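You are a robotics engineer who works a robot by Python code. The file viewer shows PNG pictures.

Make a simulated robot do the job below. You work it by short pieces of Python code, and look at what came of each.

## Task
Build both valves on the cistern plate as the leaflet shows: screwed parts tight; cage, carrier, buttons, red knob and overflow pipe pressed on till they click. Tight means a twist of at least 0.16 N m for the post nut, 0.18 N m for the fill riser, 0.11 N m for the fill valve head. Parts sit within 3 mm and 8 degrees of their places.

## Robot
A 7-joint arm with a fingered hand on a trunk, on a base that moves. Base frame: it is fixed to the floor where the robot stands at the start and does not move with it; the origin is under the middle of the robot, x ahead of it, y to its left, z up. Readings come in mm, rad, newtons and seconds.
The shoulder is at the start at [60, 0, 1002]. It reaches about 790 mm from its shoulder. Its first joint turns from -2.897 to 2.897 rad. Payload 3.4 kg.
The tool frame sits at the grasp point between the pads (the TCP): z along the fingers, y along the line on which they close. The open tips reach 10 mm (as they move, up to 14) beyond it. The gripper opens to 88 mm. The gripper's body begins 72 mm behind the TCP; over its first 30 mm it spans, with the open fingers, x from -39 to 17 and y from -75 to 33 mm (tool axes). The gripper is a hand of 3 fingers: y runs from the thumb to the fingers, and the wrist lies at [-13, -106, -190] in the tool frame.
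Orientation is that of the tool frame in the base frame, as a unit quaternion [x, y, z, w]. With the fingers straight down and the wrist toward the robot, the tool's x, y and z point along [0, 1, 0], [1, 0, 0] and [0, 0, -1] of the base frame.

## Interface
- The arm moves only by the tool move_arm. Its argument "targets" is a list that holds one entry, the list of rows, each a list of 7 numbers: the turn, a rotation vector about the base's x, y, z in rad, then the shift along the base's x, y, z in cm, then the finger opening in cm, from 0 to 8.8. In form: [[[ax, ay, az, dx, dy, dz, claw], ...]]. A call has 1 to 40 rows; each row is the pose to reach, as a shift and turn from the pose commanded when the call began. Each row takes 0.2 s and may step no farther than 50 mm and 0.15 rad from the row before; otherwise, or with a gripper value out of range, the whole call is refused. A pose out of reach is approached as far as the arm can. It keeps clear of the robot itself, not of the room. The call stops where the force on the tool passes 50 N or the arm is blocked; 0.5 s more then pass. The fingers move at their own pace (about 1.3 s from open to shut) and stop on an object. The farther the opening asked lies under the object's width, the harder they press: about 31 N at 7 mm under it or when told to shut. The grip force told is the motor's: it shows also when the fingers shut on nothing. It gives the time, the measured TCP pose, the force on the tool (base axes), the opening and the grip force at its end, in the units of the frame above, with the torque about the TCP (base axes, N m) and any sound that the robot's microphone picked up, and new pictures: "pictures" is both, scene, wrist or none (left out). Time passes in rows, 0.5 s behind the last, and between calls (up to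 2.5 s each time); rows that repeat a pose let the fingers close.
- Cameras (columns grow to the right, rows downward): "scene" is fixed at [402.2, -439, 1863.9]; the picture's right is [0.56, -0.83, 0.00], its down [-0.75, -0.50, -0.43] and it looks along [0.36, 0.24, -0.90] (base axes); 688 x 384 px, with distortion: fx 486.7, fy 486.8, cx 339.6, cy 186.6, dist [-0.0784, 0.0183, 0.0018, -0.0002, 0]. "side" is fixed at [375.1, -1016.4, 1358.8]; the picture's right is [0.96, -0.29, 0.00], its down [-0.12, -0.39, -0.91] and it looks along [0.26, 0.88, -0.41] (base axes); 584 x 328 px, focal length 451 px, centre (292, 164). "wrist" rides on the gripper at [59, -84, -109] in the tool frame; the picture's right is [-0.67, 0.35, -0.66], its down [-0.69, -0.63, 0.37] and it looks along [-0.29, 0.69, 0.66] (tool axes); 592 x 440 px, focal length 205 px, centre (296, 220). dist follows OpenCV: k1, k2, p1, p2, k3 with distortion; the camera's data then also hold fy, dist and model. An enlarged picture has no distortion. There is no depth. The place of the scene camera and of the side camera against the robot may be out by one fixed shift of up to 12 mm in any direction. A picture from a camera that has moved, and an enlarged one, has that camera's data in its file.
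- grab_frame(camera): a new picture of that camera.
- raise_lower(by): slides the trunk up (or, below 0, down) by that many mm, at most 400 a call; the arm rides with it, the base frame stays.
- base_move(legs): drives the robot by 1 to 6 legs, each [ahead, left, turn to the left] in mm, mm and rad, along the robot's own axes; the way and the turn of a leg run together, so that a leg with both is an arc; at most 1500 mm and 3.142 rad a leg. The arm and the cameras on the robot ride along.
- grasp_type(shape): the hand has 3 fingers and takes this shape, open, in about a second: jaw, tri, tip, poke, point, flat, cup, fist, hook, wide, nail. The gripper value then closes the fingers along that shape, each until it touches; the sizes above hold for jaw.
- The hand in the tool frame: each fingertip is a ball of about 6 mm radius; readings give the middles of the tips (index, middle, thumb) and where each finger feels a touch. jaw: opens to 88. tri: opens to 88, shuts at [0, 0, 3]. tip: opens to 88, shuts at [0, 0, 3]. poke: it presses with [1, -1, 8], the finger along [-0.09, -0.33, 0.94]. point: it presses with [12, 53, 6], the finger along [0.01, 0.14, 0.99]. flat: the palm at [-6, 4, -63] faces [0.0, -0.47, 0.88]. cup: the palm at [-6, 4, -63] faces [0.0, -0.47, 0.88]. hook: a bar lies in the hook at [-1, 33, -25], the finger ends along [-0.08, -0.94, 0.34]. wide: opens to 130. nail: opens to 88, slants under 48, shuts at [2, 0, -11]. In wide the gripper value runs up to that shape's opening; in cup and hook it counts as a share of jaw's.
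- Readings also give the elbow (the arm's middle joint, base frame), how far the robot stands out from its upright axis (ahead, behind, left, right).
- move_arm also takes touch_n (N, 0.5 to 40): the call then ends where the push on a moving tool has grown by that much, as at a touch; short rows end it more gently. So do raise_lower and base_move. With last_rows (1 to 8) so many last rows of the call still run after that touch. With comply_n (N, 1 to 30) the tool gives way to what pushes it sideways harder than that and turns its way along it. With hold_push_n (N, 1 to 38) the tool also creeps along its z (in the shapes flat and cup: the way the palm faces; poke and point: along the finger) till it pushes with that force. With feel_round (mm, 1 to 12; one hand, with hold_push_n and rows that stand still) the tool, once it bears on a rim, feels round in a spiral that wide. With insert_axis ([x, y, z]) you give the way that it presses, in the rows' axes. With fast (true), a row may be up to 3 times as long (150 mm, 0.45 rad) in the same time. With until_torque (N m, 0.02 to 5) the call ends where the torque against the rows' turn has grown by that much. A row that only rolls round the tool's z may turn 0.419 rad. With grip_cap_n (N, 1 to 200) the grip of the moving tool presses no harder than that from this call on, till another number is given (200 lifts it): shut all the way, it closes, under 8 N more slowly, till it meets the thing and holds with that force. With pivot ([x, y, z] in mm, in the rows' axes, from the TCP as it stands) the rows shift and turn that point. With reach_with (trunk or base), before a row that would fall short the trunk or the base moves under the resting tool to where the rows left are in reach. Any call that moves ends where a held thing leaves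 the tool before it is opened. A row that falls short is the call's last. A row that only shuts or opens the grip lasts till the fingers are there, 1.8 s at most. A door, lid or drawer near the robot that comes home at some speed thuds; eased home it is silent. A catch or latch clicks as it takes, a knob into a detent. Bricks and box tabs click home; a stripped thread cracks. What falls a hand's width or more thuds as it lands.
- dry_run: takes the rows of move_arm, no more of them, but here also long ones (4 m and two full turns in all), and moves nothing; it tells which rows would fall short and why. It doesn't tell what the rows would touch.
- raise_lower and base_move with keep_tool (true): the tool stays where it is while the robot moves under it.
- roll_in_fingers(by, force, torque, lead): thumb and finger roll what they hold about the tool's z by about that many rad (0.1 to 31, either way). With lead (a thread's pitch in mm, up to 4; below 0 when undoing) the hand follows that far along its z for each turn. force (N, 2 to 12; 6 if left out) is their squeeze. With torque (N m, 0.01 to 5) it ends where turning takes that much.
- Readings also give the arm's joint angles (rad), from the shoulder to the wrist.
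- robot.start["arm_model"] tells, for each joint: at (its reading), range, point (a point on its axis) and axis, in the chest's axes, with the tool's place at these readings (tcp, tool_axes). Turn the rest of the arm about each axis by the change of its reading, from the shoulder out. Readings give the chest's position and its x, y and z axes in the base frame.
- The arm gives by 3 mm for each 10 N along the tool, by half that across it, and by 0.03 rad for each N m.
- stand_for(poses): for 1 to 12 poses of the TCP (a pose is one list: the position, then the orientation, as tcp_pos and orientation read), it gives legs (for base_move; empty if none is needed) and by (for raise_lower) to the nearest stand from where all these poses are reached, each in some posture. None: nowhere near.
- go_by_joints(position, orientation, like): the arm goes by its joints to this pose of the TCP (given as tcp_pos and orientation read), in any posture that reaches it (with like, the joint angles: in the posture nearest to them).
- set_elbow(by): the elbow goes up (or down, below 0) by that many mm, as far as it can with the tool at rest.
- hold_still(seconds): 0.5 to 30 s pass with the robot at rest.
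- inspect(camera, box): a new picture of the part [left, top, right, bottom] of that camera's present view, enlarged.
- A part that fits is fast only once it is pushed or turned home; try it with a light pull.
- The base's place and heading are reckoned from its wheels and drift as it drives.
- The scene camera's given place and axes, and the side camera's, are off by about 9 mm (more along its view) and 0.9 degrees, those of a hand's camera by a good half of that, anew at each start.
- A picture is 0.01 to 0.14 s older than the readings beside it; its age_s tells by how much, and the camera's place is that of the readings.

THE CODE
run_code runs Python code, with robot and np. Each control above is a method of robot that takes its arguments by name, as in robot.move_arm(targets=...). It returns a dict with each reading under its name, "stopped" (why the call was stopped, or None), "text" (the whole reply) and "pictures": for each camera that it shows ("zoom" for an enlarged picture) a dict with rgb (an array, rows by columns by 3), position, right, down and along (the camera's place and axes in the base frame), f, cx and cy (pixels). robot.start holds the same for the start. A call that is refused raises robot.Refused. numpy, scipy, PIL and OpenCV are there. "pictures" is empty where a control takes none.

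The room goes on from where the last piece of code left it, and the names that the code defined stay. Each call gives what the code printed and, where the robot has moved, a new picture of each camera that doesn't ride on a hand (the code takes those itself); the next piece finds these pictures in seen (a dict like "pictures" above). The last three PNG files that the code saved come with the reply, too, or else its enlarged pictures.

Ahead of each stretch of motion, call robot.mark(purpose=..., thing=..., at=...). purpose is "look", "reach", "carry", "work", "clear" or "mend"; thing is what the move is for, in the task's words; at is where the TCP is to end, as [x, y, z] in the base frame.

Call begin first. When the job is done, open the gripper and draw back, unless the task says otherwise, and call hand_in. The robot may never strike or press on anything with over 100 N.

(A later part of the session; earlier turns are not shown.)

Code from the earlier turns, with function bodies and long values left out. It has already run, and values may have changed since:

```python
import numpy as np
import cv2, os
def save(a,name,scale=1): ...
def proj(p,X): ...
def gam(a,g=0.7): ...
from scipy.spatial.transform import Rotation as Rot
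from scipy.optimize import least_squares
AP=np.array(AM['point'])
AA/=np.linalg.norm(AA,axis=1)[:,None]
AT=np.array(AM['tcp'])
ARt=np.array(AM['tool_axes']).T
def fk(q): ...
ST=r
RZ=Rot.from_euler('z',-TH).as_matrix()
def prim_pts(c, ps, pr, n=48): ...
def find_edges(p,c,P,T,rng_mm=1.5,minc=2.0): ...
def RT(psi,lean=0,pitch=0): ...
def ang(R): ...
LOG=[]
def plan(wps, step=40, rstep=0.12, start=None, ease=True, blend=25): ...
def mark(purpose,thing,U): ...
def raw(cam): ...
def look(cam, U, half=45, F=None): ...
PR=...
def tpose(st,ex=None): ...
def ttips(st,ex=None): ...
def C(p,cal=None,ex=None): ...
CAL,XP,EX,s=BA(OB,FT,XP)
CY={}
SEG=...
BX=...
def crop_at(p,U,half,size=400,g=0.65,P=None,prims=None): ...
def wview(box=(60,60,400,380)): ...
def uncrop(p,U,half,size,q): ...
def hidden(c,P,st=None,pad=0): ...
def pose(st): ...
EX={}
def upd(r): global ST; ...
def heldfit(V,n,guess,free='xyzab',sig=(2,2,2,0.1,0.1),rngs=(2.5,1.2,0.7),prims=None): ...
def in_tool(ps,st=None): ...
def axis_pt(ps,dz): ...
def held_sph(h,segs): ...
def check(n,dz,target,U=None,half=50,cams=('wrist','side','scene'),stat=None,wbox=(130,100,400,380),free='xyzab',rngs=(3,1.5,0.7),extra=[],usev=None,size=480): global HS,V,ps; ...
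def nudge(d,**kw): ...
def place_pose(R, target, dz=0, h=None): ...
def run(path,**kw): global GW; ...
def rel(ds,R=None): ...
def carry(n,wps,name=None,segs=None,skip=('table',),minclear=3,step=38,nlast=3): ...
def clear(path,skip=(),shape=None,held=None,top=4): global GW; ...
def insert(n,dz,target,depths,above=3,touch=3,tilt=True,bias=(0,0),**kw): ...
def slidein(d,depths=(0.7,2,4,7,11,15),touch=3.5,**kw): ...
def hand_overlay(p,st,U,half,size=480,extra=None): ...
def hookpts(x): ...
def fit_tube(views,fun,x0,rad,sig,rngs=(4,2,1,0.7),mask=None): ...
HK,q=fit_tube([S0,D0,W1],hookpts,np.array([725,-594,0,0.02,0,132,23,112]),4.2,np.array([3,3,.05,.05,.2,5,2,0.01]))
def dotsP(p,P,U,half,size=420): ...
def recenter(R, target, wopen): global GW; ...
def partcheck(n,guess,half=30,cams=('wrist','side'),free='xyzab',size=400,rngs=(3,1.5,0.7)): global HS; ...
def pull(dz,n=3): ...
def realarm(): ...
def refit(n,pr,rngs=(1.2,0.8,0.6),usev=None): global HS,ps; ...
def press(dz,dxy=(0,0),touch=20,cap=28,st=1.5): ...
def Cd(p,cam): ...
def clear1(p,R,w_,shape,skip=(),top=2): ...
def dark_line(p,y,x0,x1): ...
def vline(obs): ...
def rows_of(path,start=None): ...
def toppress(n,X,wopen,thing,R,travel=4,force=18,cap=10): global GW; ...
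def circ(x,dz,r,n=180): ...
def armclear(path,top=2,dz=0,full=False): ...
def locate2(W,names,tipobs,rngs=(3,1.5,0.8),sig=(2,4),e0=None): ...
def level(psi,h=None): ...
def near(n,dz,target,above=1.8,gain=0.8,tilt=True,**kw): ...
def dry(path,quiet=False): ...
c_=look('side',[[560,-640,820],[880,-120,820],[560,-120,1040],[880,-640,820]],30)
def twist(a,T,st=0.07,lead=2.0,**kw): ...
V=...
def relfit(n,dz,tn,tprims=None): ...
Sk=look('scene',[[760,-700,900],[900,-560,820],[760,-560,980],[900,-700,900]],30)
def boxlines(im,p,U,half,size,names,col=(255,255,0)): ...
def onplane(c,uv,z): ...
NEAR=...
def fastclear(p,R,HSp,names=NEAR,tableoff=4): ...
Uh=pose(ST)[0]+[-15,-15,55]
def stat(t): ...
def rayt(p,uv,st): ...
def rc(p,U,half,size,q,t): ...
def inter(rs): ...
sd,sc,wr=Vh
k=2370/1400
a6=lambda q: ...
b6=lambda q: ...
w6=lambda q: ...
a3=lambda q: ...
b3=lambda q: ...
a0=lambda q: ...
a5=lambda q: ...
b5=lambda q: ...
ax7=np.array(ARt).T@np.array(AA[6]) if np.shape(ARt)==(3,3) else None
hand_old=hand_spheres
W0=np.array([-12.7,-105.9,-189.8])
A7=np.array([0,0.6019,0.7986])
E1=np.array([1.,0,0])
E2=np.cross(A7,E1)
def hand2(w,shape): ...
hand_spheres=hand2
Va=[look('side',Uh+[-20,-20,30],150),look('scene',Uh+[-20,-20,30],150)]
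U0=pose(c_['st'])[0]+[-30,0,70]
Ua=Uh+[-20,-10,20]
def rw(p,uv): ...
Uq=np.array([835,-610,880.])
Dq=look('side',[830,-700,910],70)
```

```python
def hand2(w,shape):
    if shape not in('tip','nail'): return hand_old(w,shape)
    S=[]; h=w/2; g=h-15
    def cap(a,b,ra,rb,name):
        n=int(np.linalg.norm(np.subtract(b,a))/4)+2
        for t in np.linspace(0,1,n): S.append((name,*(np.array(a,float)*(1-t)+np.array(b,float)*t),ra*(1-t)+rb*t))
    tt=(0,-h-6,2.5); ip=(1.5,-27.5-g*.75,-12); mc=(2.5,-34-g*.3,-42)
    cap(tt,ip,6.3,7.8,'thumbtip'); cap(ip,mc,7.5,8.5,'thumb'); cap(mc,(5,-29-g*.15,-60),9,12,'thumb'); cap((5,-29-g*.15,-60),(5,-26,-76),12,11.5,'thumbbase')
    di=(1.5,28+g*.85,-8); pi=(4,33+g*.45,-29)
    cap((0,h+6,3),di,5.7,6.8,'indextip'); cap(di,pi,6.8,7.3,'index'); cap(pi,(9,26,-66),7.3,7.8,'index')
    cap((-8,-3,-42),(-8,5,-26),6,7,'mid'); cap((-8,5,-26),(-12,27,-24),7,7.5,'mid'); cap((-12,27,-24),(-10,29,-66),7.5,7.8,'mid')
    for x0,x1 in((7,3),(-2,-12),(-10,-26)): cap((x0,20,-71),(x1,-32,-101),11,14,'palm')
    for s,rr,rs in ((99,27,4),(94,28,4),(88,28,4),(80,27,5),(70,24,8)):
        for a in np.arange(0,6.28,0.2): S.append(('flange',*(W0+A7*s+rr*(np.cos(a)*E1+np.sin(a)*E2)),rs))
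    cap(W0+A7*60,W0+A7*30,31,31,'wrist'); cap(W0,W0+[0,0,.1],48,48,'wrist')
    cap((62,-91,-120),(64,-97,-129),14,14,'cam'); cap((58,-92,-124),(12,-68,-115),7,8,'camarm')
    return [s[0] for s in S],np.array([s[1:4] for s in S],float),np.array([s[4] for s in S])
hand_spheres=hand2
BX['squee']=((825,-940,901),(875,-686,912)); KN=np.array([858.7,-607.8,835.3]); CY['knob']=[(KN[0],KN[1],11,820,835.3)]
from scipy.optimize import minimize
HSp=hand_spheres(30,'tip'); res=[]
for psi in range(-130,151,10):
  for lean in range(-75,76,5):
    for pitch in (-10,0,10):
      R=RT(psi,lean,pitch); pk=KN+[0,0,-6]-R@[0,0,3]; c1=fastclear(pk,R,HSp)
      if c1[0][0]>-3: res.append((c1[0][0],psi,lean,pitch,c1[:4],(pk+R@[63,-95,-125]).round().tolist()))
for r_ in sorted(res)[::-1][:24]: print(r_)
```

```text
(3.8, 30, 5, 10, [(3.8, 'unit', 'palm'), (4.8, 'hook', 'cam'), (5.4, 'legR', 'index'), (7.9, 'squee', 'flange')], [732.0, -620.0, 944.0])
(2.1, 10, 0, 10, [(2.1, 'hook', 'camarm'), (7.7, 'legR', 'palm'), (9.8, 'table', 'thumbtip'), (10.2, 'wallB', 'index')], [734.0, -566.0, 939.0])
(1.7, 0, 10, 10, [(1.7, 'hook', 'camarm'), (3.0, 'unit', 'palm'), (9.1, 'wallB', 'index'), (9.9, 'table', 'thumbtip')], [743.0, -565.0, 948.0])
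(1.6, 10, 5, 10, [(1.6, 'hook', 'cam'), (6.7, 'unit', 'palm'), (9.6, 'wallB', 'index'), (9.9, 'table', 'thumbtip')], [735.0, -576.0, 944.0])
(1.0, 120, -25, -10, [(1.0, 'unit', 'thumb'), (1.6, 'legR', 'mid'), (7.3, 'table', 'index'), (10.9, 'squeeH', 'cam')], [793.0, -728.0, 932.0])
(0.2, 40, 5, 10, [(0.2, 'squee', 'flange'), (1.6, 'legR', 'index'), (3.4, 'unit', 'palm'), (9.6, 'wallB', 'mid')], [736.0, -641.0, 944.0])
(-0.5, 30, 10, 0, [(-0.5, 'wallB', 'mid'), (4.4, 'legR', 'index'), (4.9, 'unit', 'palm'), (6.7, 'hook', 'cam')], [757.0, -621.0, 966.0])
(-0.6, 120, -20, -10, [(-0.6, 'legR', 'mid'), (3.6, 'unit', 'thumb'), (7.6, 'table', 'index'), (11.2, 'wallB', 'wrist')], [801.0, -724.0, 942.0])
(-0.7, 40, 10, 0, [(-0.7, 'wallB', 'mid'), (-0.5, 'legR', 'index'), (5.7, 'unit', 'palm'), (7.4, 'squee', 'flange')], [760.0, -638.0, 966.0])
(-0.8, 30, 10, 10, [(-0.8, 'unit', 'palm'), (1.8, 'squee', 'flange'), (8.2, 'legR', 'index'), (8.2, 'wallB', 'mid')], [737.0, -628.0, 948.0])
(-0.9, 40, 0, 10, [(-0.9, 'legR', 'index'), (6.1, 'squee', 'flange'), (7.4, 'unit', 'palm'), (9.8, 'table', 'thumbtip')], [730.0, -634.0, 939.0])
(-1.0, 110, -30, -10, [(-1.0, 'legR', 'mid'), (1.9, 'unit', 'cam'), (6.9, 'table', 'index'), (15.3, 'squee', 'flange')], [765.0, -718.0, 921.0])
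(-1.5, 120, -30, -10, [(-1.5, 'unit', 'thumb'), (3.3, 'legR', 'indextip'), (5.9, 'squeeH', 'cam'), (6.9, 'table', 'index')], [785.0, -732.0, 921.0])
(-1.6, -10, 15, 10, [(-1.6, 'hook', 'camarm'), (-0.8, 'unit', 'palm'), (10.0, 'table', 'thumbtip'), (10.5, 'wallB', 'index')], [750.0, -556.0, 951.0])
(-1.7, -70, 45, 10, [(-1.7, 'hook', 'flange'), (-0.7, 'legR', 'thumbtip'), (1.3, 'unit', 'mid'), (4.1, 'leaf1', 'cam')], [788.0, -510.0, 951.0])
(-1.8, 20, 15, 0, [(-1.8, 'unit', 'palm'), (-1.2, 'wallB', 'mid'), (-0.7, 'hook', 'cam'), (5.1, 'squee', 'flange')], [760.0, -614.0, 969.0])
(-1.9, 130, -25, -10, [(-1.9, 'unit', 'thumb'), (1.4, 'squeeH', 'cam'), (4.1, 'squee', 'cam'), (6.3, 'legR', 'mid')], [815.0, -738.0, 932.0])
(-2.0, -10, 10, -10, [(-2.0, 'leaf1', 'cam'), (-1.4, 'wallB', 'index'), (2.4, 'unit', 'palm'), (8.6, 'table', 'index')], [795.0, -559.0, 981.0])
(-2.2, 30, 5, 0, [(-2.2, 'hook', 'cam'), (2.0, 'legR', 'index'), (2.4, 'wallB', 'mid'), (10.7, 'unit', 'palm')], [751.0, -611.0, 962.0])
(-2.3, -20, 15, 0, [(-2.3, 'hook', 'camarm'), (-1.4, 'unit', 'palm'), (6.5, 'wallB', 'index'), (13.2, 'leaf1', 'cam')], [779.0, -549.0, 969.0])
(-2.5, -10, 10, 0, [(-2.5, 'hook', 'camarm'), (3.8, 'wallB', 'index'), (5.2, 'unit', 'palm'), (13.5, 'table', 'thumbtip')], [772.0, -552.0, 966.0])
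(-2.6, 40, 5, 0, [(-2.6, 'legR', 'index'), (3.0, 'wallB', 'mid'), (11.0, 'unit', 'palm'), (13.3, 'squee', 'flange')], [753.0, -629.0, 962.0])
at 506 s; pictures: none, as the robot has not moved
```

```python
HSp=hand_spheres(29,'tip')
def kpose(x): 
    R=RT(*x[:3]); return KN+[0,0,-6]-R@[0,x[3],3],R
def cost(x):
    c1=fastclear(*kpose(x),HSp,tableoff=6); d=np.array([c[0] for c in c1],float); return np.log(np.exp(-d/0.7).sum())*0.7+0.5*max(0,abs(x[3])-1.5)**2+0.5*max(0,x[2]-PM)**2
for PM in (4,6,8,10):
    best=min([minimize(cost,x0,method='Nelder-Mead',options=dict(initial_simplex=np.array([x0]+[np.array(x0)+np.eye(4)[i]*(4,3,3,1)[i] for i in range(4)]),xatol=0.05,fatol=0.02)) for x0 in ([32,5,PM,0],[35,8,PM-2,0.])],key=lambda s:s.fun)
    print(PM,best.x.round(1),fastclear(*kpose(best.x),HSp)[:6])
    if PM==8: xk=best.x
pk,Rkn=kpose(xk); wk=pk+Rkn@W0; print('wrist',wk.round())
A=RZ@np.array(ST['chest axes']).T; o=RZ@np.array(ST['chest position']); sh=fk(np.array(ST['joint angles']))[2][1]@A.T+o; print('shoulder',sh.round(),A.round(3))
for dv in (130,150,180): print(dv,np.linalg.norm(wk-sh-[0,-dv,0]).round())
print(robot.stand_for(poses=[[float(v) for v in list(RZ.T@p_)+list(Rot.from_matrix(RZ.T@R_).as_quat())] for p_,R_ in [(pk,Rkn),(pk+[0,0,170],Rkn)]])['text'])
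```

```text
4 [29.9  7.   4.   1.6] [(5.3, 'legR', 'index'), (5.5, 'unit', 'palm'), (6.5, 'hook', 'cam'), (6.8, 'wallB', 'mid'), (8.7, 'squee', 'flange'), (12.0, 'table', 'thumbtip')]
6 [29.9  6.6  4.9  1.6] [(5.4, 'legR', 'index'), (5.4, 'unit', 'palm'), (6.2, 'hook', 'cam'), (7.9, 'wallB', 'mid'), (8.6, 'squee', 'flange'), (11.6, 'table', 'thumbtip')]
8 [30.3  6.3  5.1  1.8] [(5.2, 'legR', 'index'), (5.5, 'unit', 'palm'), (6.7, 'hook', 'cam'), (8.4, 'wallB', 'mid'), (8.5, 'squee', 'flange'), (11.5, 'table', 'thumbtip')]
10 [30.2  6.3  5.5  1.1] [(5.1, 'legR', 'index'), (5.4, 'unit', 'palm'), (6.4, 'hook', 'cam'), (8.2, 'wallB', 'mid'), (8.3, 'squee', 'flange'), (11.4, 'table', 'thumbtip')]
wrist [ 768. -699. 1009.]
shoulder [ 244. -378.  911.] [[ 1.   -0.01 -0.  ]
 [ 0.01  1.    0.  ]
 [ 0.   -0.    1.  ]]
130 566.0
150 560.0
180 552.0
legs: [[75.0, -300.0, 0.0]]
by: 200.0
at 506 s; pictures: scene, side
```

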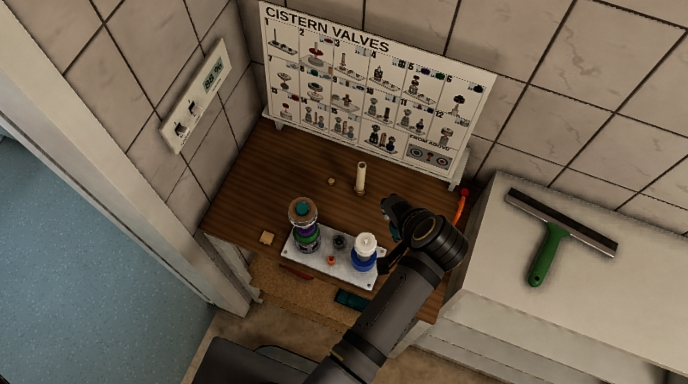

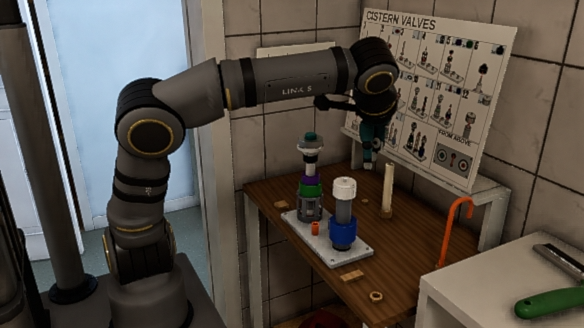

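```python
p_=raw('scene'); c0=C(p_); c0['dist']=p_['dist']; im=cv2.resize(gam(p_['rgb'],0.55),None,fx=2,fy=2,interpolation=cv2.INTER_CUBIC)
w_=raw('wrist'); w_['st']=ST; c1_=C(w_); im2=cv2.resize(gam(w_['rgb'],0.55),None,fx=2,fy=2,interpolation=cv2.INTER_CUBIC)
for (du,dv,col) in ((0,0,(0,255,0)),(35,-200,(255,255,0))):
    for z in (0,300):
        cs=np.array([[-277,-273],[277,-273],[277,268],[-277,268],[-277,-273]])+[185.8+du,-382.1+dv]
        for a,b in zip(cs[:-1],cs[1:]):
            for X in np.linspace(np.r_[a,z],np.r_[b,z],50):
                for cc,ii in ((c0,im),(c1_,im2)):
                    if (X-cc['position'])@cc['along']>100:
                        q=proj(cc,X)*2
                        if 0<=q[0]<ii.shape[1] and 0<=q[1]<ii.shape[0]: cv2.circle(ii,(int(q[0]),int(q[1])),2 if z else 1,col,-1)
save(im,'a.png'); save(im2,'b.png')
```

```text
at 506 s; pictures: a.png, b.png
```

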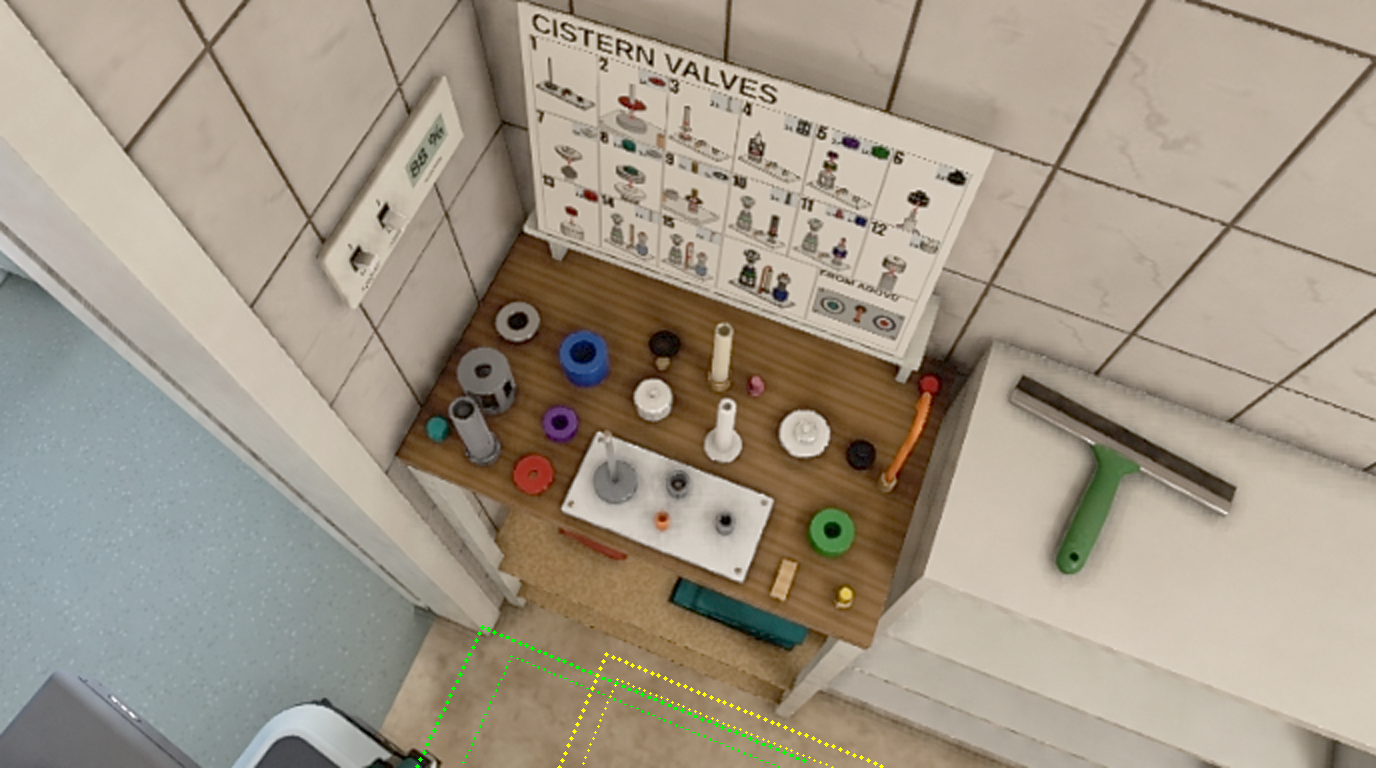

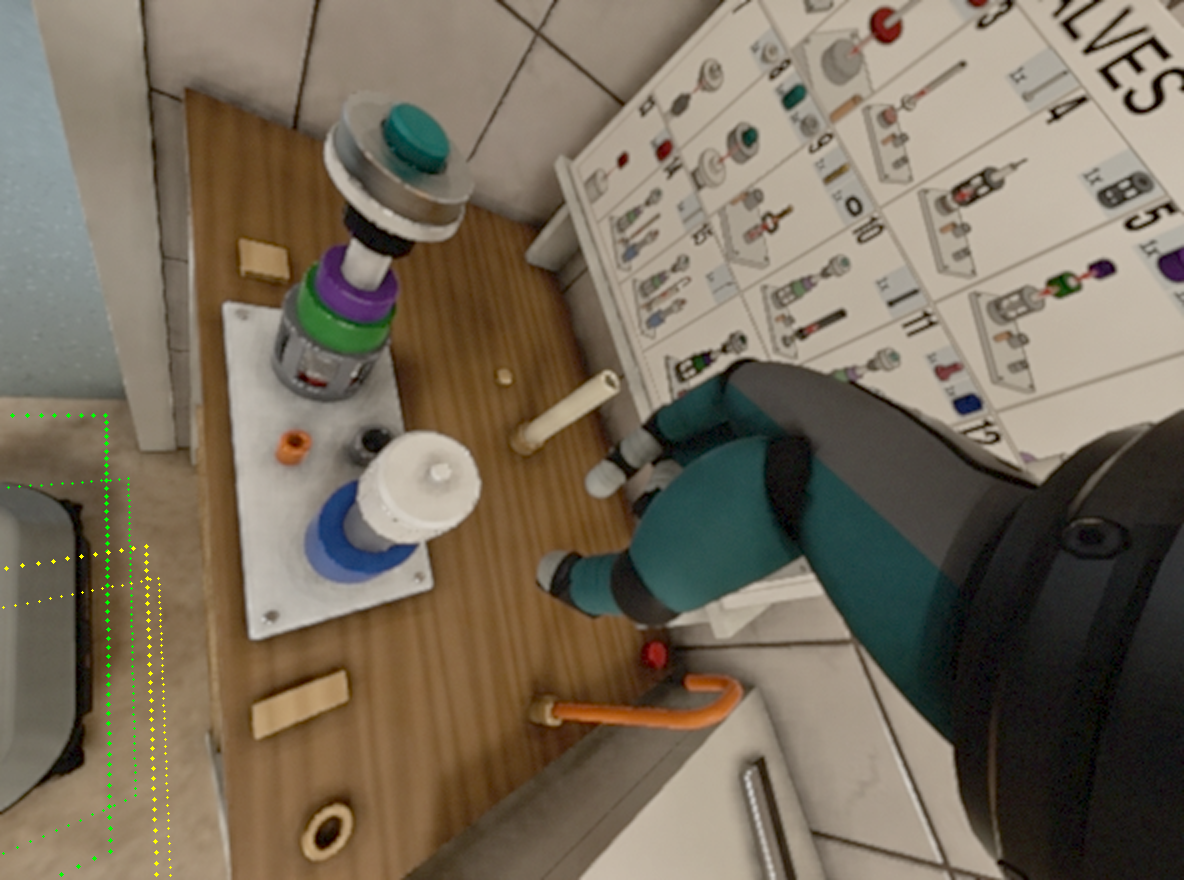

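```python
mark('reach','red knob',KN+[0,0,-3])
r=robot.base_move(legs=[[35,-200,0]]); r.pop('pictures',None); upd(r); print(r['text'])
Wb=wview((0,0,592,440)); 
im=gam(Wb['rgb'],0.55).copy(); cW=C(Wb)
for n in ['head','blue','sockR','sockO','over','teal','purple','green','riser']:
    for pr in PR[n]:
        for q in proj(cW,prim_pts(cW,np.r_[XP[n][:3],0,0],pr,36)[0]): cv2.circle(im,(int(q[0]),int(q[1])),2,(0,255,255),-1)
for q in proj(cW,hookpts(HK)): cv2.circle(im,(int(q[0]),int(q[1])),3,(0,255,0),-1)
save(im,'a.png',1400/im.shape[1])
```

```text
t 508.0 p [ 676.2 -683.  1027.1] rd [ 1.1  0.6 -0.3] ang [39.8  0.1  0.2] F [-0.1  0.4 -0.9] T [-0.03 -0.    0.  ] w 30.3 g 0.0 q [-1.55 -0.3  -1.8   1.41  0.25  1.3  -1.02]
clock: 508.0
tcp_pos: [800.1, -533.1, 1026.8]
orientation: [0.331, 0.943, -0.001, 0.0]
ft_force: [-0.2, 0.4, -0.9]
wrist_torque: [-0.03, -0.01, 0.0]
width: 30.3
grasp_force: 0.0
shape: tip
fingertips: [[0.3, 21.4, 3.5], [-8.9, -3.1, -39.2], [-0.1, -20.5, 1.7]]
joint angles: [-1.553, -0.304, -1.805, 1.41, 0.246, 1.299, -1.025]
elbow: [442.3, -589.3, 1157.2]
trunk travel left (down, up): [-385.0, 205.0]
robot x, y, heading: [330.9, -518.2, 0.212]
stands out: [495.0, 267.0, 266.0, 273.0]
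chest position: [332.1, -524.3, 911.8]
chest axes: [[0.9777, 0.21, 0.0006], [-0.21, 0.9777, -0.0008], [-0.0007, 0.0007, 1.0]]
at 508 s; pictures: scene, side, a.png
```

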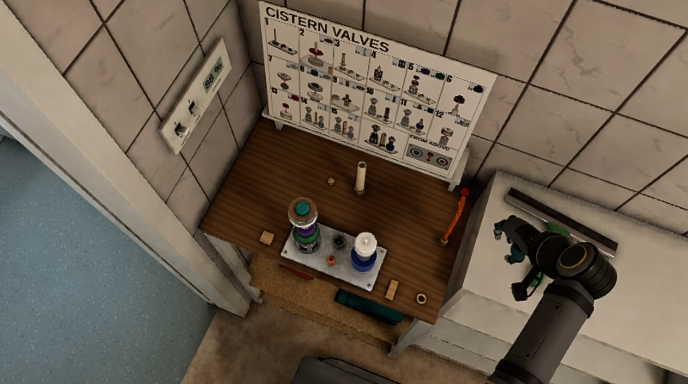

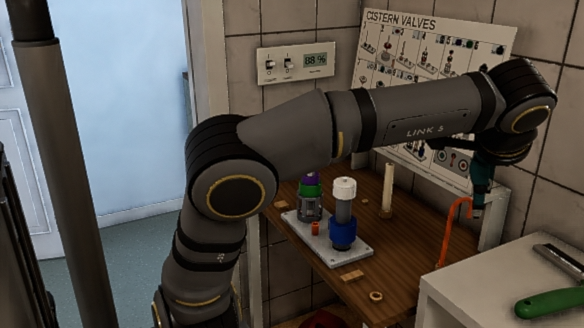

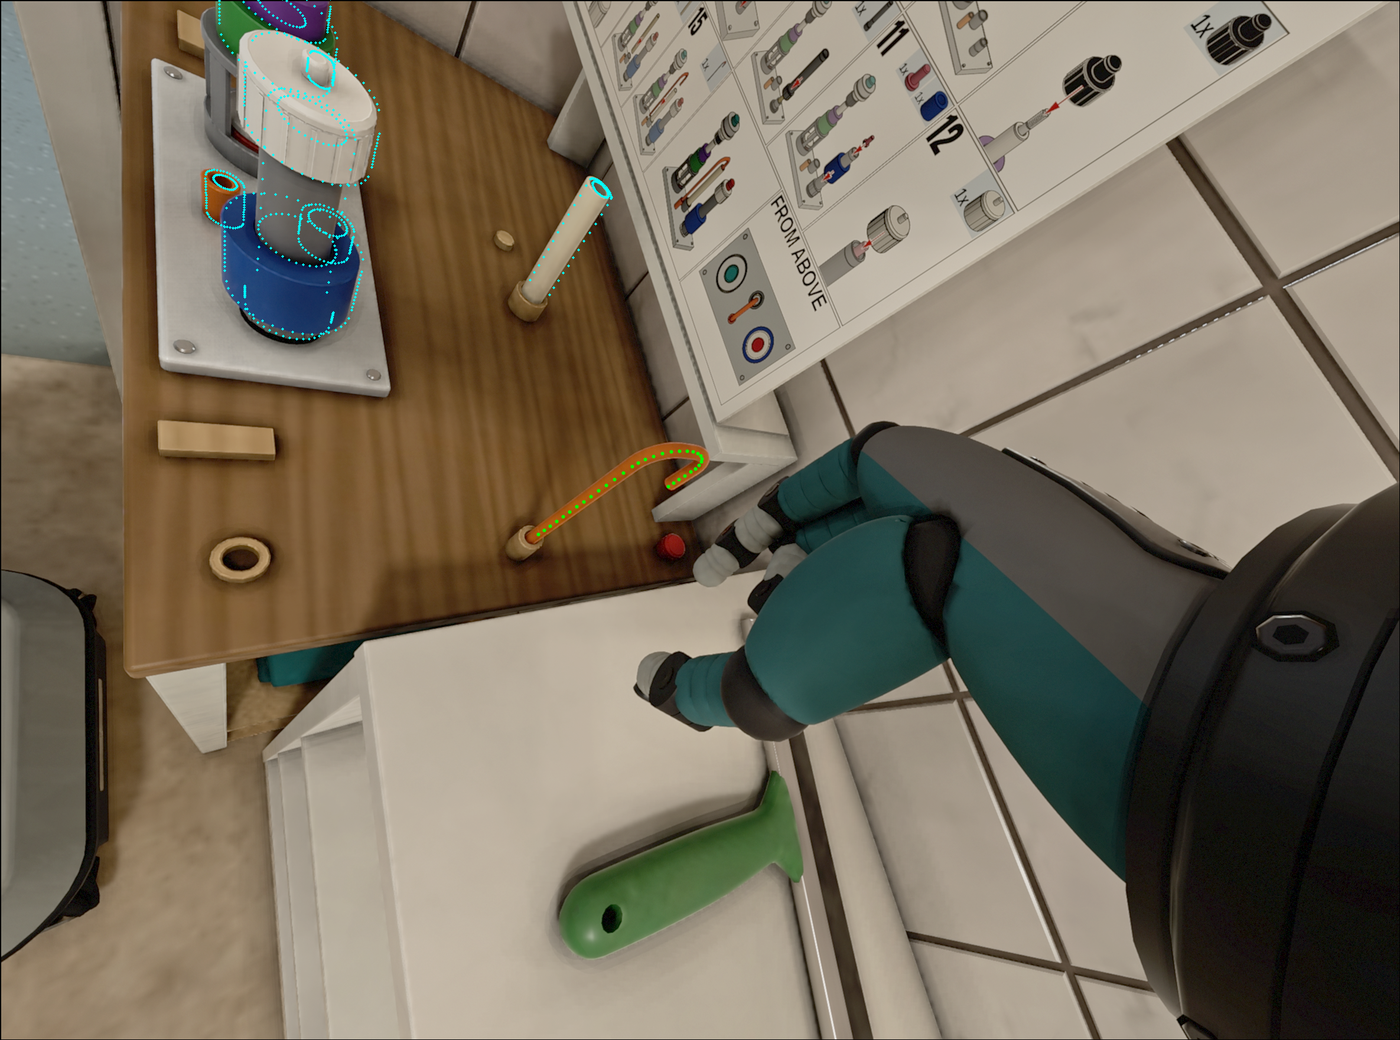

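```python
XP['knob']=KN.copy(); PR['knob']=[('c',0,8.7,'far'),('c',-2.5,10.85,'far2'),('s',-13,-4,10.9),('c',-14.8,10.8,'near')]; SEG['knob']=[(11,-15,0)]
def locate3(W,names,hook=True,rngs=(4,2.5,1.5,0.8),sig=(3,5),e0=None,tipobs=()):
    st=W['st']; k=st['clock']; e=np.zeros(6) if e0 is None else np.array(e0,float)
    def ft(x):
        t,R=tpose(st,{k:x}); return np.concatenate([(proj(C(v),t+R@np.array(h,float))-uv)*np.linalg.norm(t-C(v)['position'])/v['f']/0.8*3 for v,h,uv in tipobs]+[np.zeros(0)])
    for rg in rngs:
        c=C(W,ex={k:e}); E=[]; EX[k]=e; PT=[]
        for n in names:
            for pr in PR[n]: PT.append(prim_pts(c,np.r_[XP[n][:3],0,0],pr)+(n,))
        if hook:
            P=hookpts(HK); T=np.gradient(P,axis=0); T/=np.linalg.norm(T,axis=1)[:,None]; n_=np.cross(T,P-c['position']); n_/=np.linalg.norm(n_,axis=1)[:,None]
            PT.append((np.vstack([P+4.2*n_,P-4.2*n_]),np.vstack([T,T]),'hook'))
        for P,T,n in PT:
            if ((P-c['position'])@c['along']).min()<12: 
                m=((P-c['position'])@c['along'])>12
                if m.sum()<3: continue
                P,T=P[m],T[m]
            uv,nn,ok=find_edges(W,c,P,T,rg); ok&=~hidden(c,P,st)
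            if ok.any(): E.append((P[ok],uv[ok],nn[ok],n))
        P=np.vstack([a[0] for a in E]); uv=np.vstack([a[1] for a in E]); nn=np.vstack([a[2] for a in E]); kk=((P-c['position'])@c['along'])/c['f']
        def f(x):
            a=((proj(C(W,ex={k:x}),P)-uv)*nn).sum(1)*kk/0.25
            return np.r_[np.sign(a)*np.sqrt(np.log1p(a*a)),ft(x),x/np.repeat(sig,3)*3]
        s=least_squares(f,e); e=s.x
    EX[k]=e; a=np.abs(((proj(C(W),P)-uv)*nn).sum(1)*kk); print('locate3',e.round(1),'n',len(a),'med',np.median(a).round(2),'tips',(ft(e)*0.8/3).round(1),sorted(set(a[3] for a in E))); return e
e=locate3(Wb,['head','blue','sockR','over','knob'])
Vh=[look('side',pose(ST)[0],40),look('scene',pose(ST)[0],40)]
save(np.hstack([crop_at(v,pose(ST)[0],40,500,P=ttips(ST)) for v in Vh]+[crop_at(Wb,KN,30,500,prims=[(KN,PR['knob'])])]),'a.png')
```

```text
locate3 [ 1.1 -0.4  0.1 -0.2  1.4 -3.2] n 636 med 0.17 tips [] ['blue', 'head', 'hook', 'knob', 'over', 'sockR']
at 508 s; pictures: a.png
```

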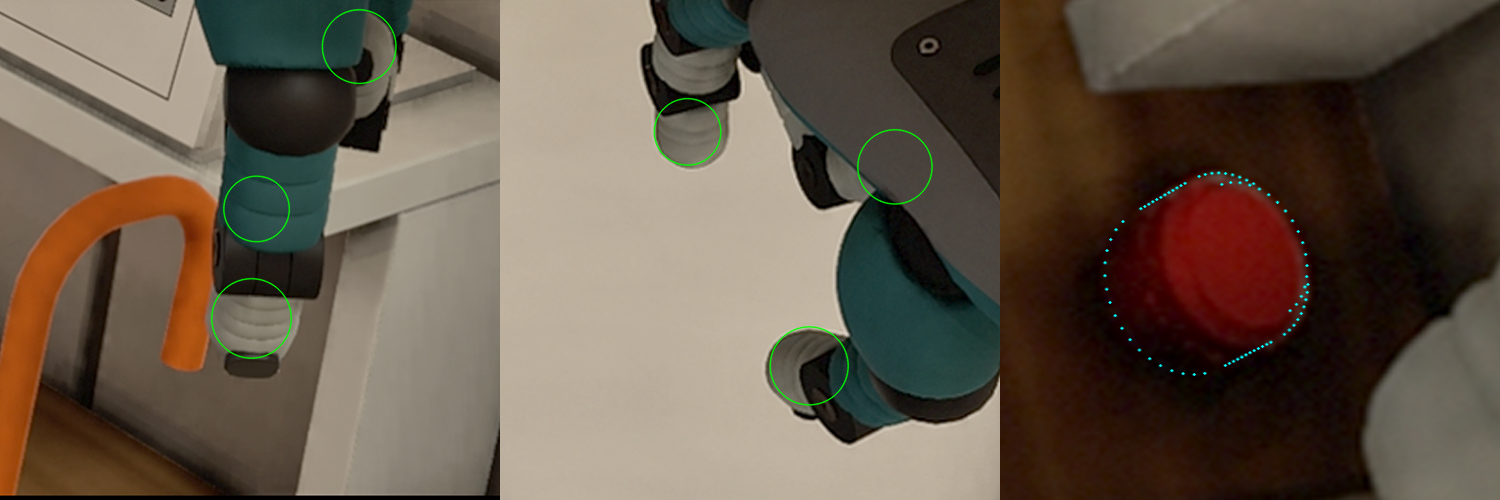

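```python
xk=np.array([30,6.6,5,1.0]); pk,Rkn=kpose(xk); HSp=hand_spheres(30,'tip'); print(pk.round(1))
for dz in (0,10,20,30,45,60,80,100,130):
    def cf(x):
        d=np.array([c[0] for c in fastclear(pk+[x[0],x[1],dz],Rkn,HSp,names=NEAR+['knob']*(dz>=20),tableoff=10)],float); return np.log(np.exp(-d/1.0).sum())+0.003*(x@x)
    s=minimize(cf,[0,-1.],method='Nelder-Mead',options=dict(initial_simplex=[[0,0],[-4,0],[0,-4.]]))
    print(dz,s.x.round(1),fastclear(pk+[s.x[0],s.x[1],dz],Rkn,HSp)[:4])
via=[([780,-665,990],RT(34,4,3),30),(pk+[-22,-22,105],Rkn,30),(pk+[-6,-8,62],Rkn,30)]; pre=pk+[-2.5,-4,32]
b=plan(via+[(pre,Rkn,30)],blend=14,step=28); print(clear(b,top=6),len(b),armclear(b)); dry(b+[(pk,Rkn,30)])
print([ (round(p_[2]),fastclear(p_,R_,HSp)[0]) for p_,R_,w_ in b])
```

```text
[ 857.8 -608.7  832.2]
0 [-0.9 -0.9] [(5.1, 'unit', 'palm'), (5.9, 'legR', 'index'), (7.0, 'hook', 'cam'), (8.4, 'squee', 'flange')]
10 [-3.3 -4.8] [(8.6, 'unit', 'thumb'), (8.9, 'hook', 'cam'), (9.7, 'legR', 'index'), (10.8, 'wallB', 'mid')]
20 [-3.6 -5.2] [(8.6, 'unit', 'thumb'), (8.7, 'hook', 'cam'), (10.2, 'legR', 'index'), (11.1, 'wallB', 'mid')]
30 [-7.6 -5.1] [(9.2, 'unit', 'thumb'), (9.7, 'hook', 'cam'), (10.1, 'legR', 'index'), (14.3, 'shelf', 'index')]
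45 [-6.6 -6.5] [(11.5, 'legR', 'index'), (11.6, 'unit', 'thumb'), (14.0, 'shelf', 'index'), (14.1, 'wallB', 'mid')]
60 [-7.7 -8.5] [(13.5, 'legR', 'index'), (13.5, 'unit', 'thumb'), (14.4, 'shelf', 'index'), (15.2, 'wallB', 'mid')]
80 [-11.1 -12.1] [(16.5, 'unit', 'thumbtip'), (17.1, 'shelf', 'index'), (17.5, 'legR', 'index'), (18.6, 'wallB', 'mid')]
100 [-18.1 -18.7] [(24.6, 'unit', 'thumbtip'), (25.2, 'shelf', 'index'), (25.6, 'wallB', 'mid'), (25.9, 'legR', 'indextip')]
130 [-43.6 -38.9] [(50.6, 'unit', 'thumbtip'), (51.1, 'wallB', 'mid'), (51.3, 'shelf', 'indextip'), (54.2, 'hook', 'thumbtip')]
[(8.3, 'hook', 'cam', 11), (9.0, 'legR', 'index', 11), (10.0, 'wallB', 'mid', 11), (10.4, 'unit', 'thumb', 11), (12.9, 'shelf', 'index', 11), (22.5, 'knob', 'indextip', 11)] 12 ([(86, 'hook', 11), (88, 'squeeH', 11)], array([-2.38, -0.87, -2.22,  1.15, -0.14,  0.83, -0.65]), 'elbow', array([ 455., -705., 1065.]), np.float64(0.0))
dry: every row is in reach
[(1023, (83.0, 'hook', 'indextip')), (1014, (68.3, 'hook', 'indextip')), (1005, (58.8, 'hook', 'indextip')), (996, (54.7, 'hook', 'indextip')), (985, (53.2, 'hook', 'indextip')), (969, (52.2, 'hook', 'indextip')), (953, (40.7, 'shelf', 'indextip')), (935, (25.4, 'unit', 'thumbtip')), (912, (14.9, 'unit', 'thumbtip')), (887, (12.3, 'legR', 'index')), (871, (9.8, 'legR', 'index')), (864, (8.3, 'hook', 'cam'))]
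at 508 s; pictures: scene, side
```

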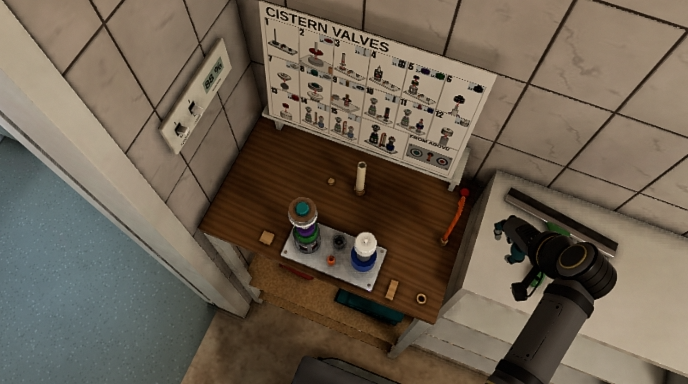

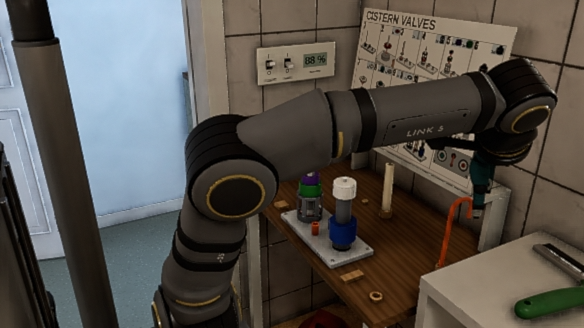

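```python
ex=EX[ST['clock']][:3]
via=[(np.array([780,-665,990])-ex,RT(34,4,3),30),(pk+[-22,-22,108]-ex,Rkn,30)]; pre=pk+[-7.5,-8,58]-ex
b=plan(via+[(pre,Rkn,30)],blend=14,step=28); print(clear(b,top=4),len(b))
if dry(b): run(b)
def corner(half=45):
    global V
    V=[wview((0,60,440,400)),look('scene',KN+[-20,-10,50],90)]
    locate3(V[0],['knob'],e0=np.r_[ex,0,0,0],sig=(2.5,4))
    t,R=tpose(ST); print('t-pk',(t-pk).round(1),ang(R),fastclear(t,R,hand_spheres(ST['width'],'tip'))[:5])
    U=KN+[-20,-10,50]; a=boxlines(hand_overlay(V[1],ST,U,85,700),V[1],U,85,700,['unit','shelf','legR'],(0,255,255))
    U=(KN+t)/2; b=boxlines(crop_at(V[0],U,75,700,g=0.5,P=ttips(ST),prims=[(KN,PR['knob'])]),V[0],U,75,700,['unit','shelf','legR'])
    save(np.hstack([a,b]),'a.png')
corner()
```

```text
[(12.6, 'legR', 'index', 10), (13.3, 'unit', 'thumbtip', 9), (13.8, 'shelf', 'index', 10), (16.1, 'wallB', 'mid', 10)] 11
dry: every row is in reach
t 511.2 p [ 852.2 -616.3  889.1] rd [ 0.2  0.3 -1.4] ang [30.1  6.5 -5. ] F [-1.2 -0.8 -0.4] T [-0.02  0.   -0.02] w 30.3 g 0.1 q [-2.35 -0.86 -2.15  1.12 -0.2   0.89 -0.6 ] joints allow a turn about the tool's z of: [1.571, -0.524]
   miss [ 3.  0. -1.]
locate3 [-0.9 -1.6 -1.6 -1.5 -1.9 -0.4] n 127 med 0.11 tips [] ['hook', 'knob']
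t-pk [-6.5 -9.2 55.3] [30.   6.4 -5.1] [(11.6, 'unit', 'thumb'), (14.0, 'legR', 'index'), (14.2, 'wallB', 'mid'), (15.5, 'shelf', 'index'), (25.0, 'hook', 'cam')]
at 511 s; pictures: scene, side, a.png
```

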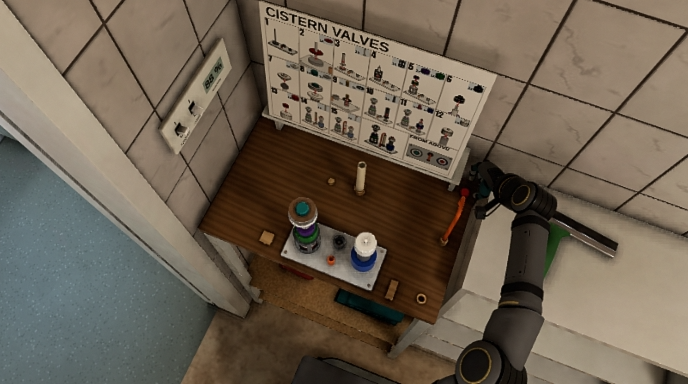

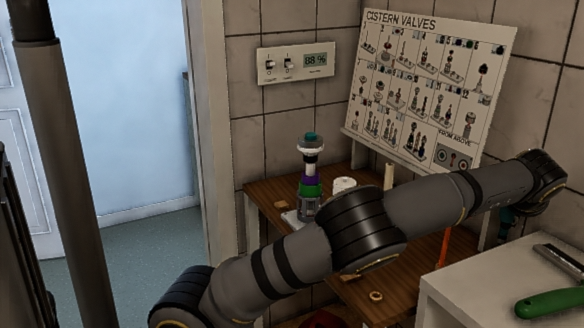

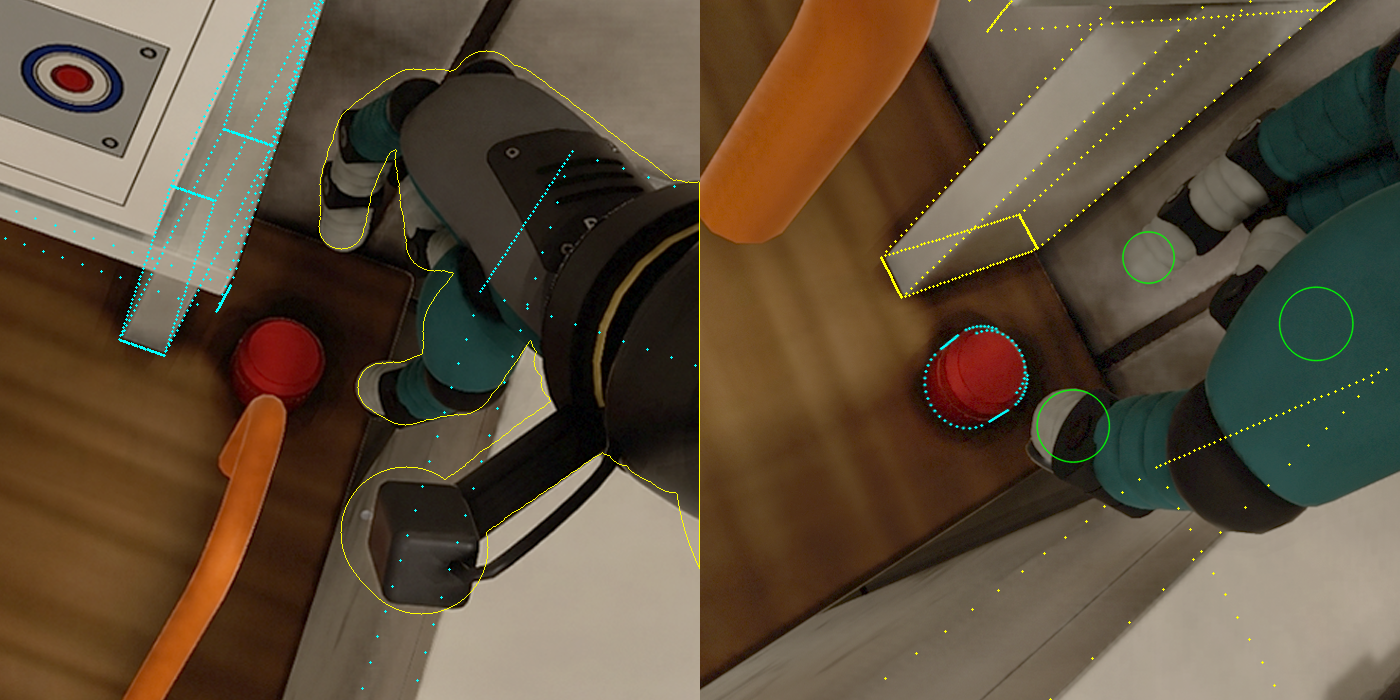

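```python
t,R=tpose(ST); p,_=pose(ST); o=p-t
pa=plan([(pk+[-5,-5.5,30]+o,Rkn),(pk+[-1.5,-2.2,13]+o,Rkn)],step=5,blend=4,ease=False)
if dry(pa): r=run(pa,touch_n=3.5)
ex=EX[LOG[-2]['clock']][:3]; corner()
```

```text
dry: every row is in reach
t 513.5 p [ 855.7 -610.1  848.4] rd [-0.1  0.1  0. ] ang [30.1  6.4 -5.1] F [ 0.5 -0.5 -0.9] T [ 0.02 -0.    0.03] w 30.3 g 0.1 q [-2.35 -0.92 -2.16  1.18 -0.23  0.79 -0.61] joints allow a turn about the tool's z of: [1.571, -0.524]
   miss [-1.5 -0.8  1.5]
locate3 [-0.2 -1.2 -1.4 -0.5 -0.4 -0.3] n 90 med 0.07 tips [] ['hook', 'knob']
t-pk [-2.3 -2.6 14.8] [30.1  6.4 -5.1] [(6.1, 'hook', 'cam'), (7.4, 'legR', 'index'), (10.0, 'wallB', 'mid'), (11.0, 'unit', 'thumb'), (17.3, 'shelf', 'palm')]
at 513 s; pictures: scene, side, a.png
```

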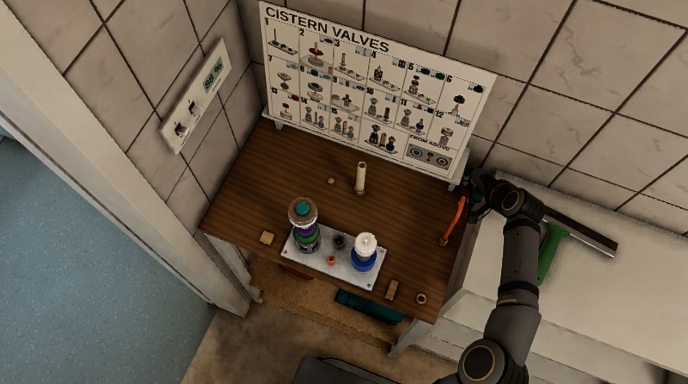

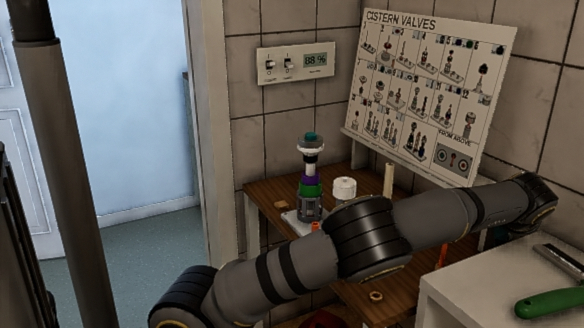

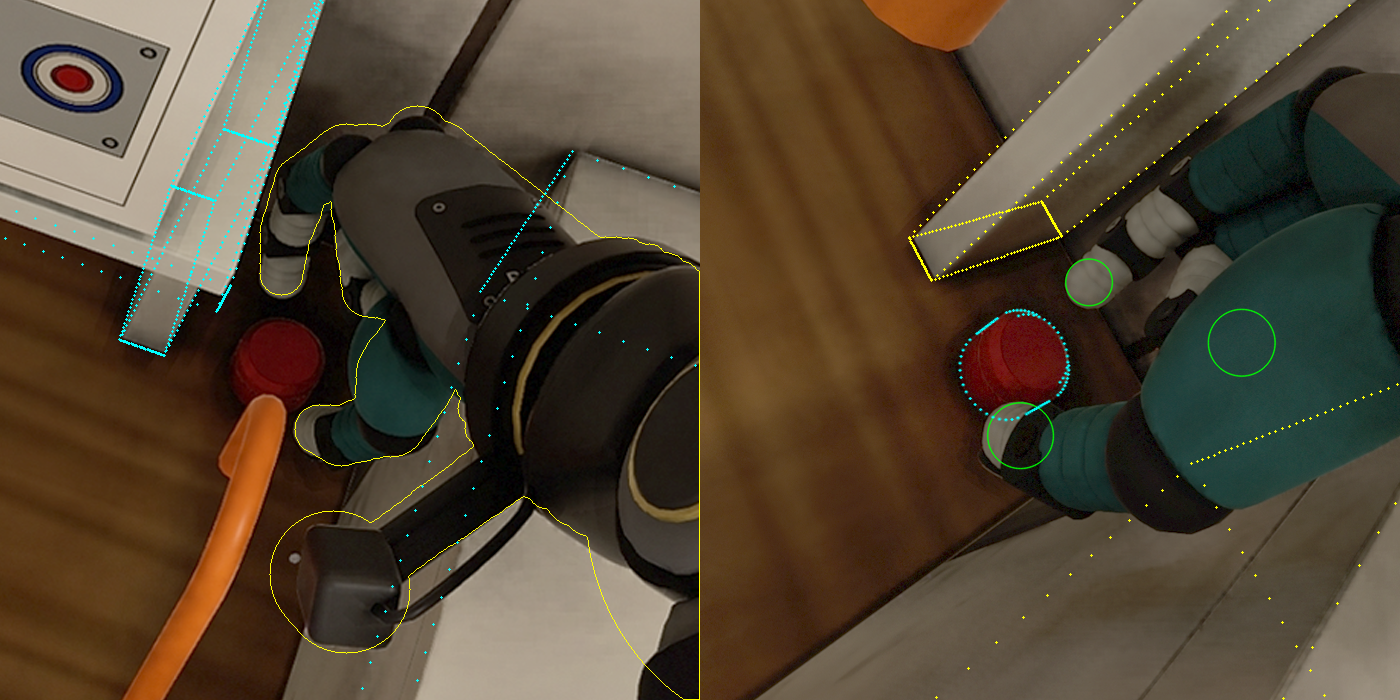

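```python
d=np.array([1.7,2.1,-14.6])
pa=rel([d*[0.5,0.5,0.2],d*[0.9,0.9,0.45],d*[1,1,0.7],d*[1,1,0.9],d,d]); pa+=[(pa[-1][0],pa[-1][1],0)]
r=run(pa,touch_n=4,grip_cap_n=9)
V=[wview((0,60,440,400)),look('scene',KN+[-20,-10,50],90)]; EX[ST['clock']]=EX[LOG[-2]['clock']].copy()
ps,q=heldfit(V,'knob',np.r_[KN,0,0],free='xyz',rngs=(3,1.5,0.7)); HS=in_tool(ps); print(ps.round(2),q,HS,ttips(ST).round(1))
save(np.hstack([crop_at(v,KN+[0,0,-4],35,600,g=0.5,P=ttips(ST),prims=[(ps,PR['knob'])]) for v in V]),'a.png')
```

```text
t 515.9 p [ 855.5 -608.3  834.4] rd [1.1 0.6 0. ] ang [30.1  6.5 -5.1] F [ 0.2 -0.2  0.1] T [0.03 0.01 0.01] w 19.2 g 8.9 q [-2.35 -0.94 -2.16  1.21 -0.24  0.75 -0.61] touch: [[0.2, 10.5, 3.3], -, [-1.2, -11.6, 2.2]] joints allow a turn about the tool's z of: [1.571, -0.524]
   miss [-1.9 -0.3  0.6]
[ 856.66 -609.98  834.4     0.      0.  ] (0.16, 112, 150) (array([-0.92447564,  1.05962431, -1.47098885]), array([ 0.1124363 ,  0.08791265, -0.98976232])) [[ 866.4 -602.   831.1]
 [ 856.2 -623.6  873.4]
 [ 842.4 -617.3  830. ]]
at 516 s; pictures: scene, side, a.png
```

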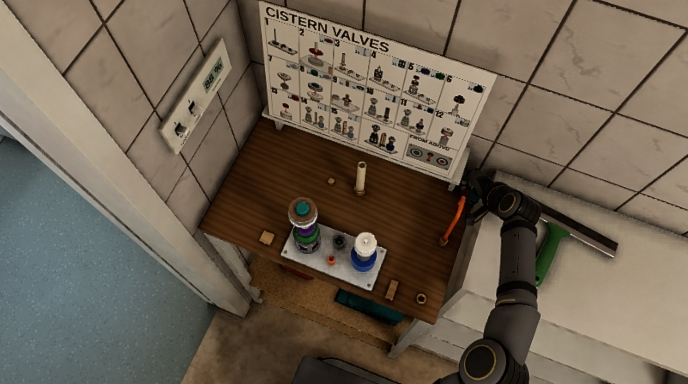

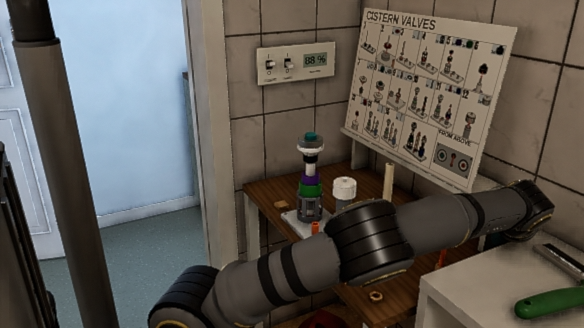

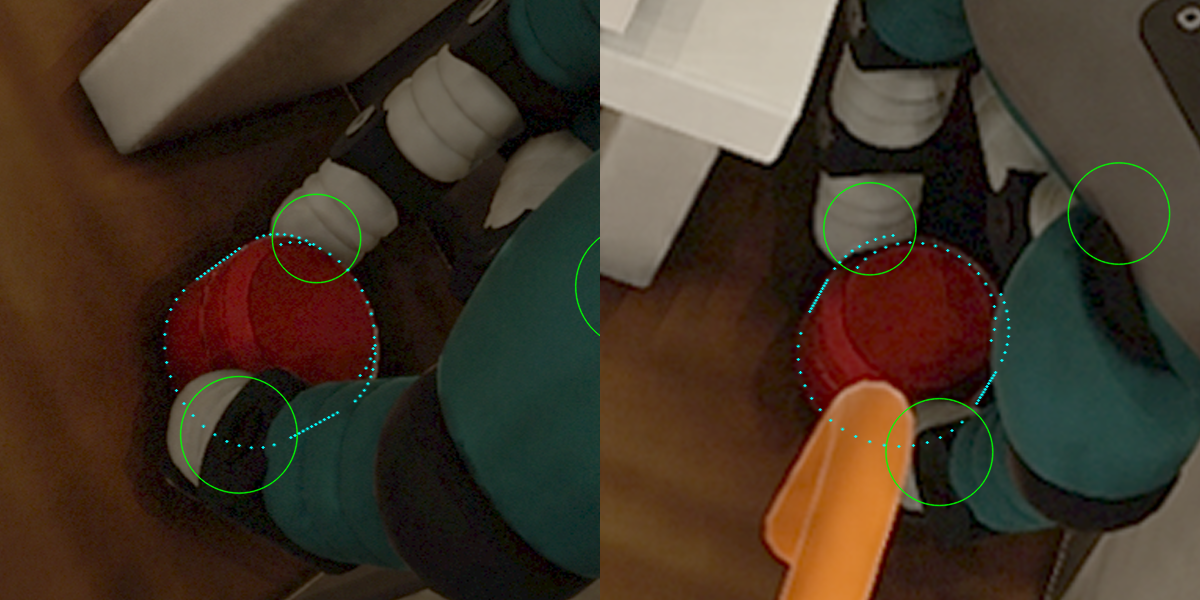

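```python
CY.pop('knob',None); HS=in_tool(np.r_[ps[:2],835.0,0,0]); p,R=pose(ST); PIN=XP['head'][:3].copy()
Rp=level(20); endp=place_pose(Rp,PIN+[0,0,7],-15)
a=plan([(p+[0,-2,13],R),(p+[-2.5,-5,30],R),(p+[-5,-8,58],R)],step=10,blend=4,ease=False)
b=plan([(p+[-20,-22,108],R),([770,-645,1005],level(28)),([690,-560,1020],Rp),(endp+[3,-5,4],Rp),(endp,Rp)],start=a[-1][:2],step=36,blend=18)
pa=a+b; print(clear(pa[3:-3],held=held_sph(HS,SEG['knob']),top=6,skip=('table',)),len(pa),armclear(pa),ang(Rp))
if dry(pa):
    mark('carry','red knob',endp); run(pa)
    kw=dict(U=PIN+[0,0,6],half=32,stat=['head','blue','sockO','sockR','over','teal','purple'],wbox=(60,60,400,380),cams=('wrist','side'),size=600,extra=['head'])
    check('knob',-15,PIN,**kw)
```

```text
[(5.2, 'hook', 'cam', 0), (7.1, 'legR', 'index', 0), (11.0, 'wallB', 'mid', 0), (11.1, 'unit', 'thumb', 0), (12.9, 'shelf', 'index', 0), (22.8, 'squee', 'flange', 0)] 20 ([(72, 'squeeH', 0), (74, 'hook', 0)], array([-0.91, -0.5 , -0.45,  2.05, -0.26,  0.81,  0.24]), 'elbow', array([ 235., -667., 1155.]), np.float64(0.0)) [20.3  6.5 -5.1]
dry: every row is in reach
t 521.0 p [ 613.  -441.1 1003.7] rd [ 0.5 -0.5 -1.1] ang [20.   6.8 -5. ] F [-0.2 -0.2  0.4] T [ 0.03  0.03 -0.02] w 18.2 g 4.1 q [-0.8  -0.46 -0.38  2.05 -0.16  0.78  0.17] touch: [[0.0, 10.5, 2.8], -, [-1.1, -10.0, 3.2]] joints allow a turn about the tool's z of: [2.269, -2.443]
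   miss [ 2.4  2.6 -1.1]
locate [ 0.9 -1.6 -0.8 -0.9 -0.8 -1.5] inl 585 729 med 0.24 ['blue', 'head', 'over', 'purple', 'sockO', 'sockR', 'teal']
held [ 614.736 -444.272 1005.319    0.002   -0.007] (0.13, 131, 142) target-point [-2.91 -0.24 -5.52]
at 521 s; pictures: scene, side, a.png
```

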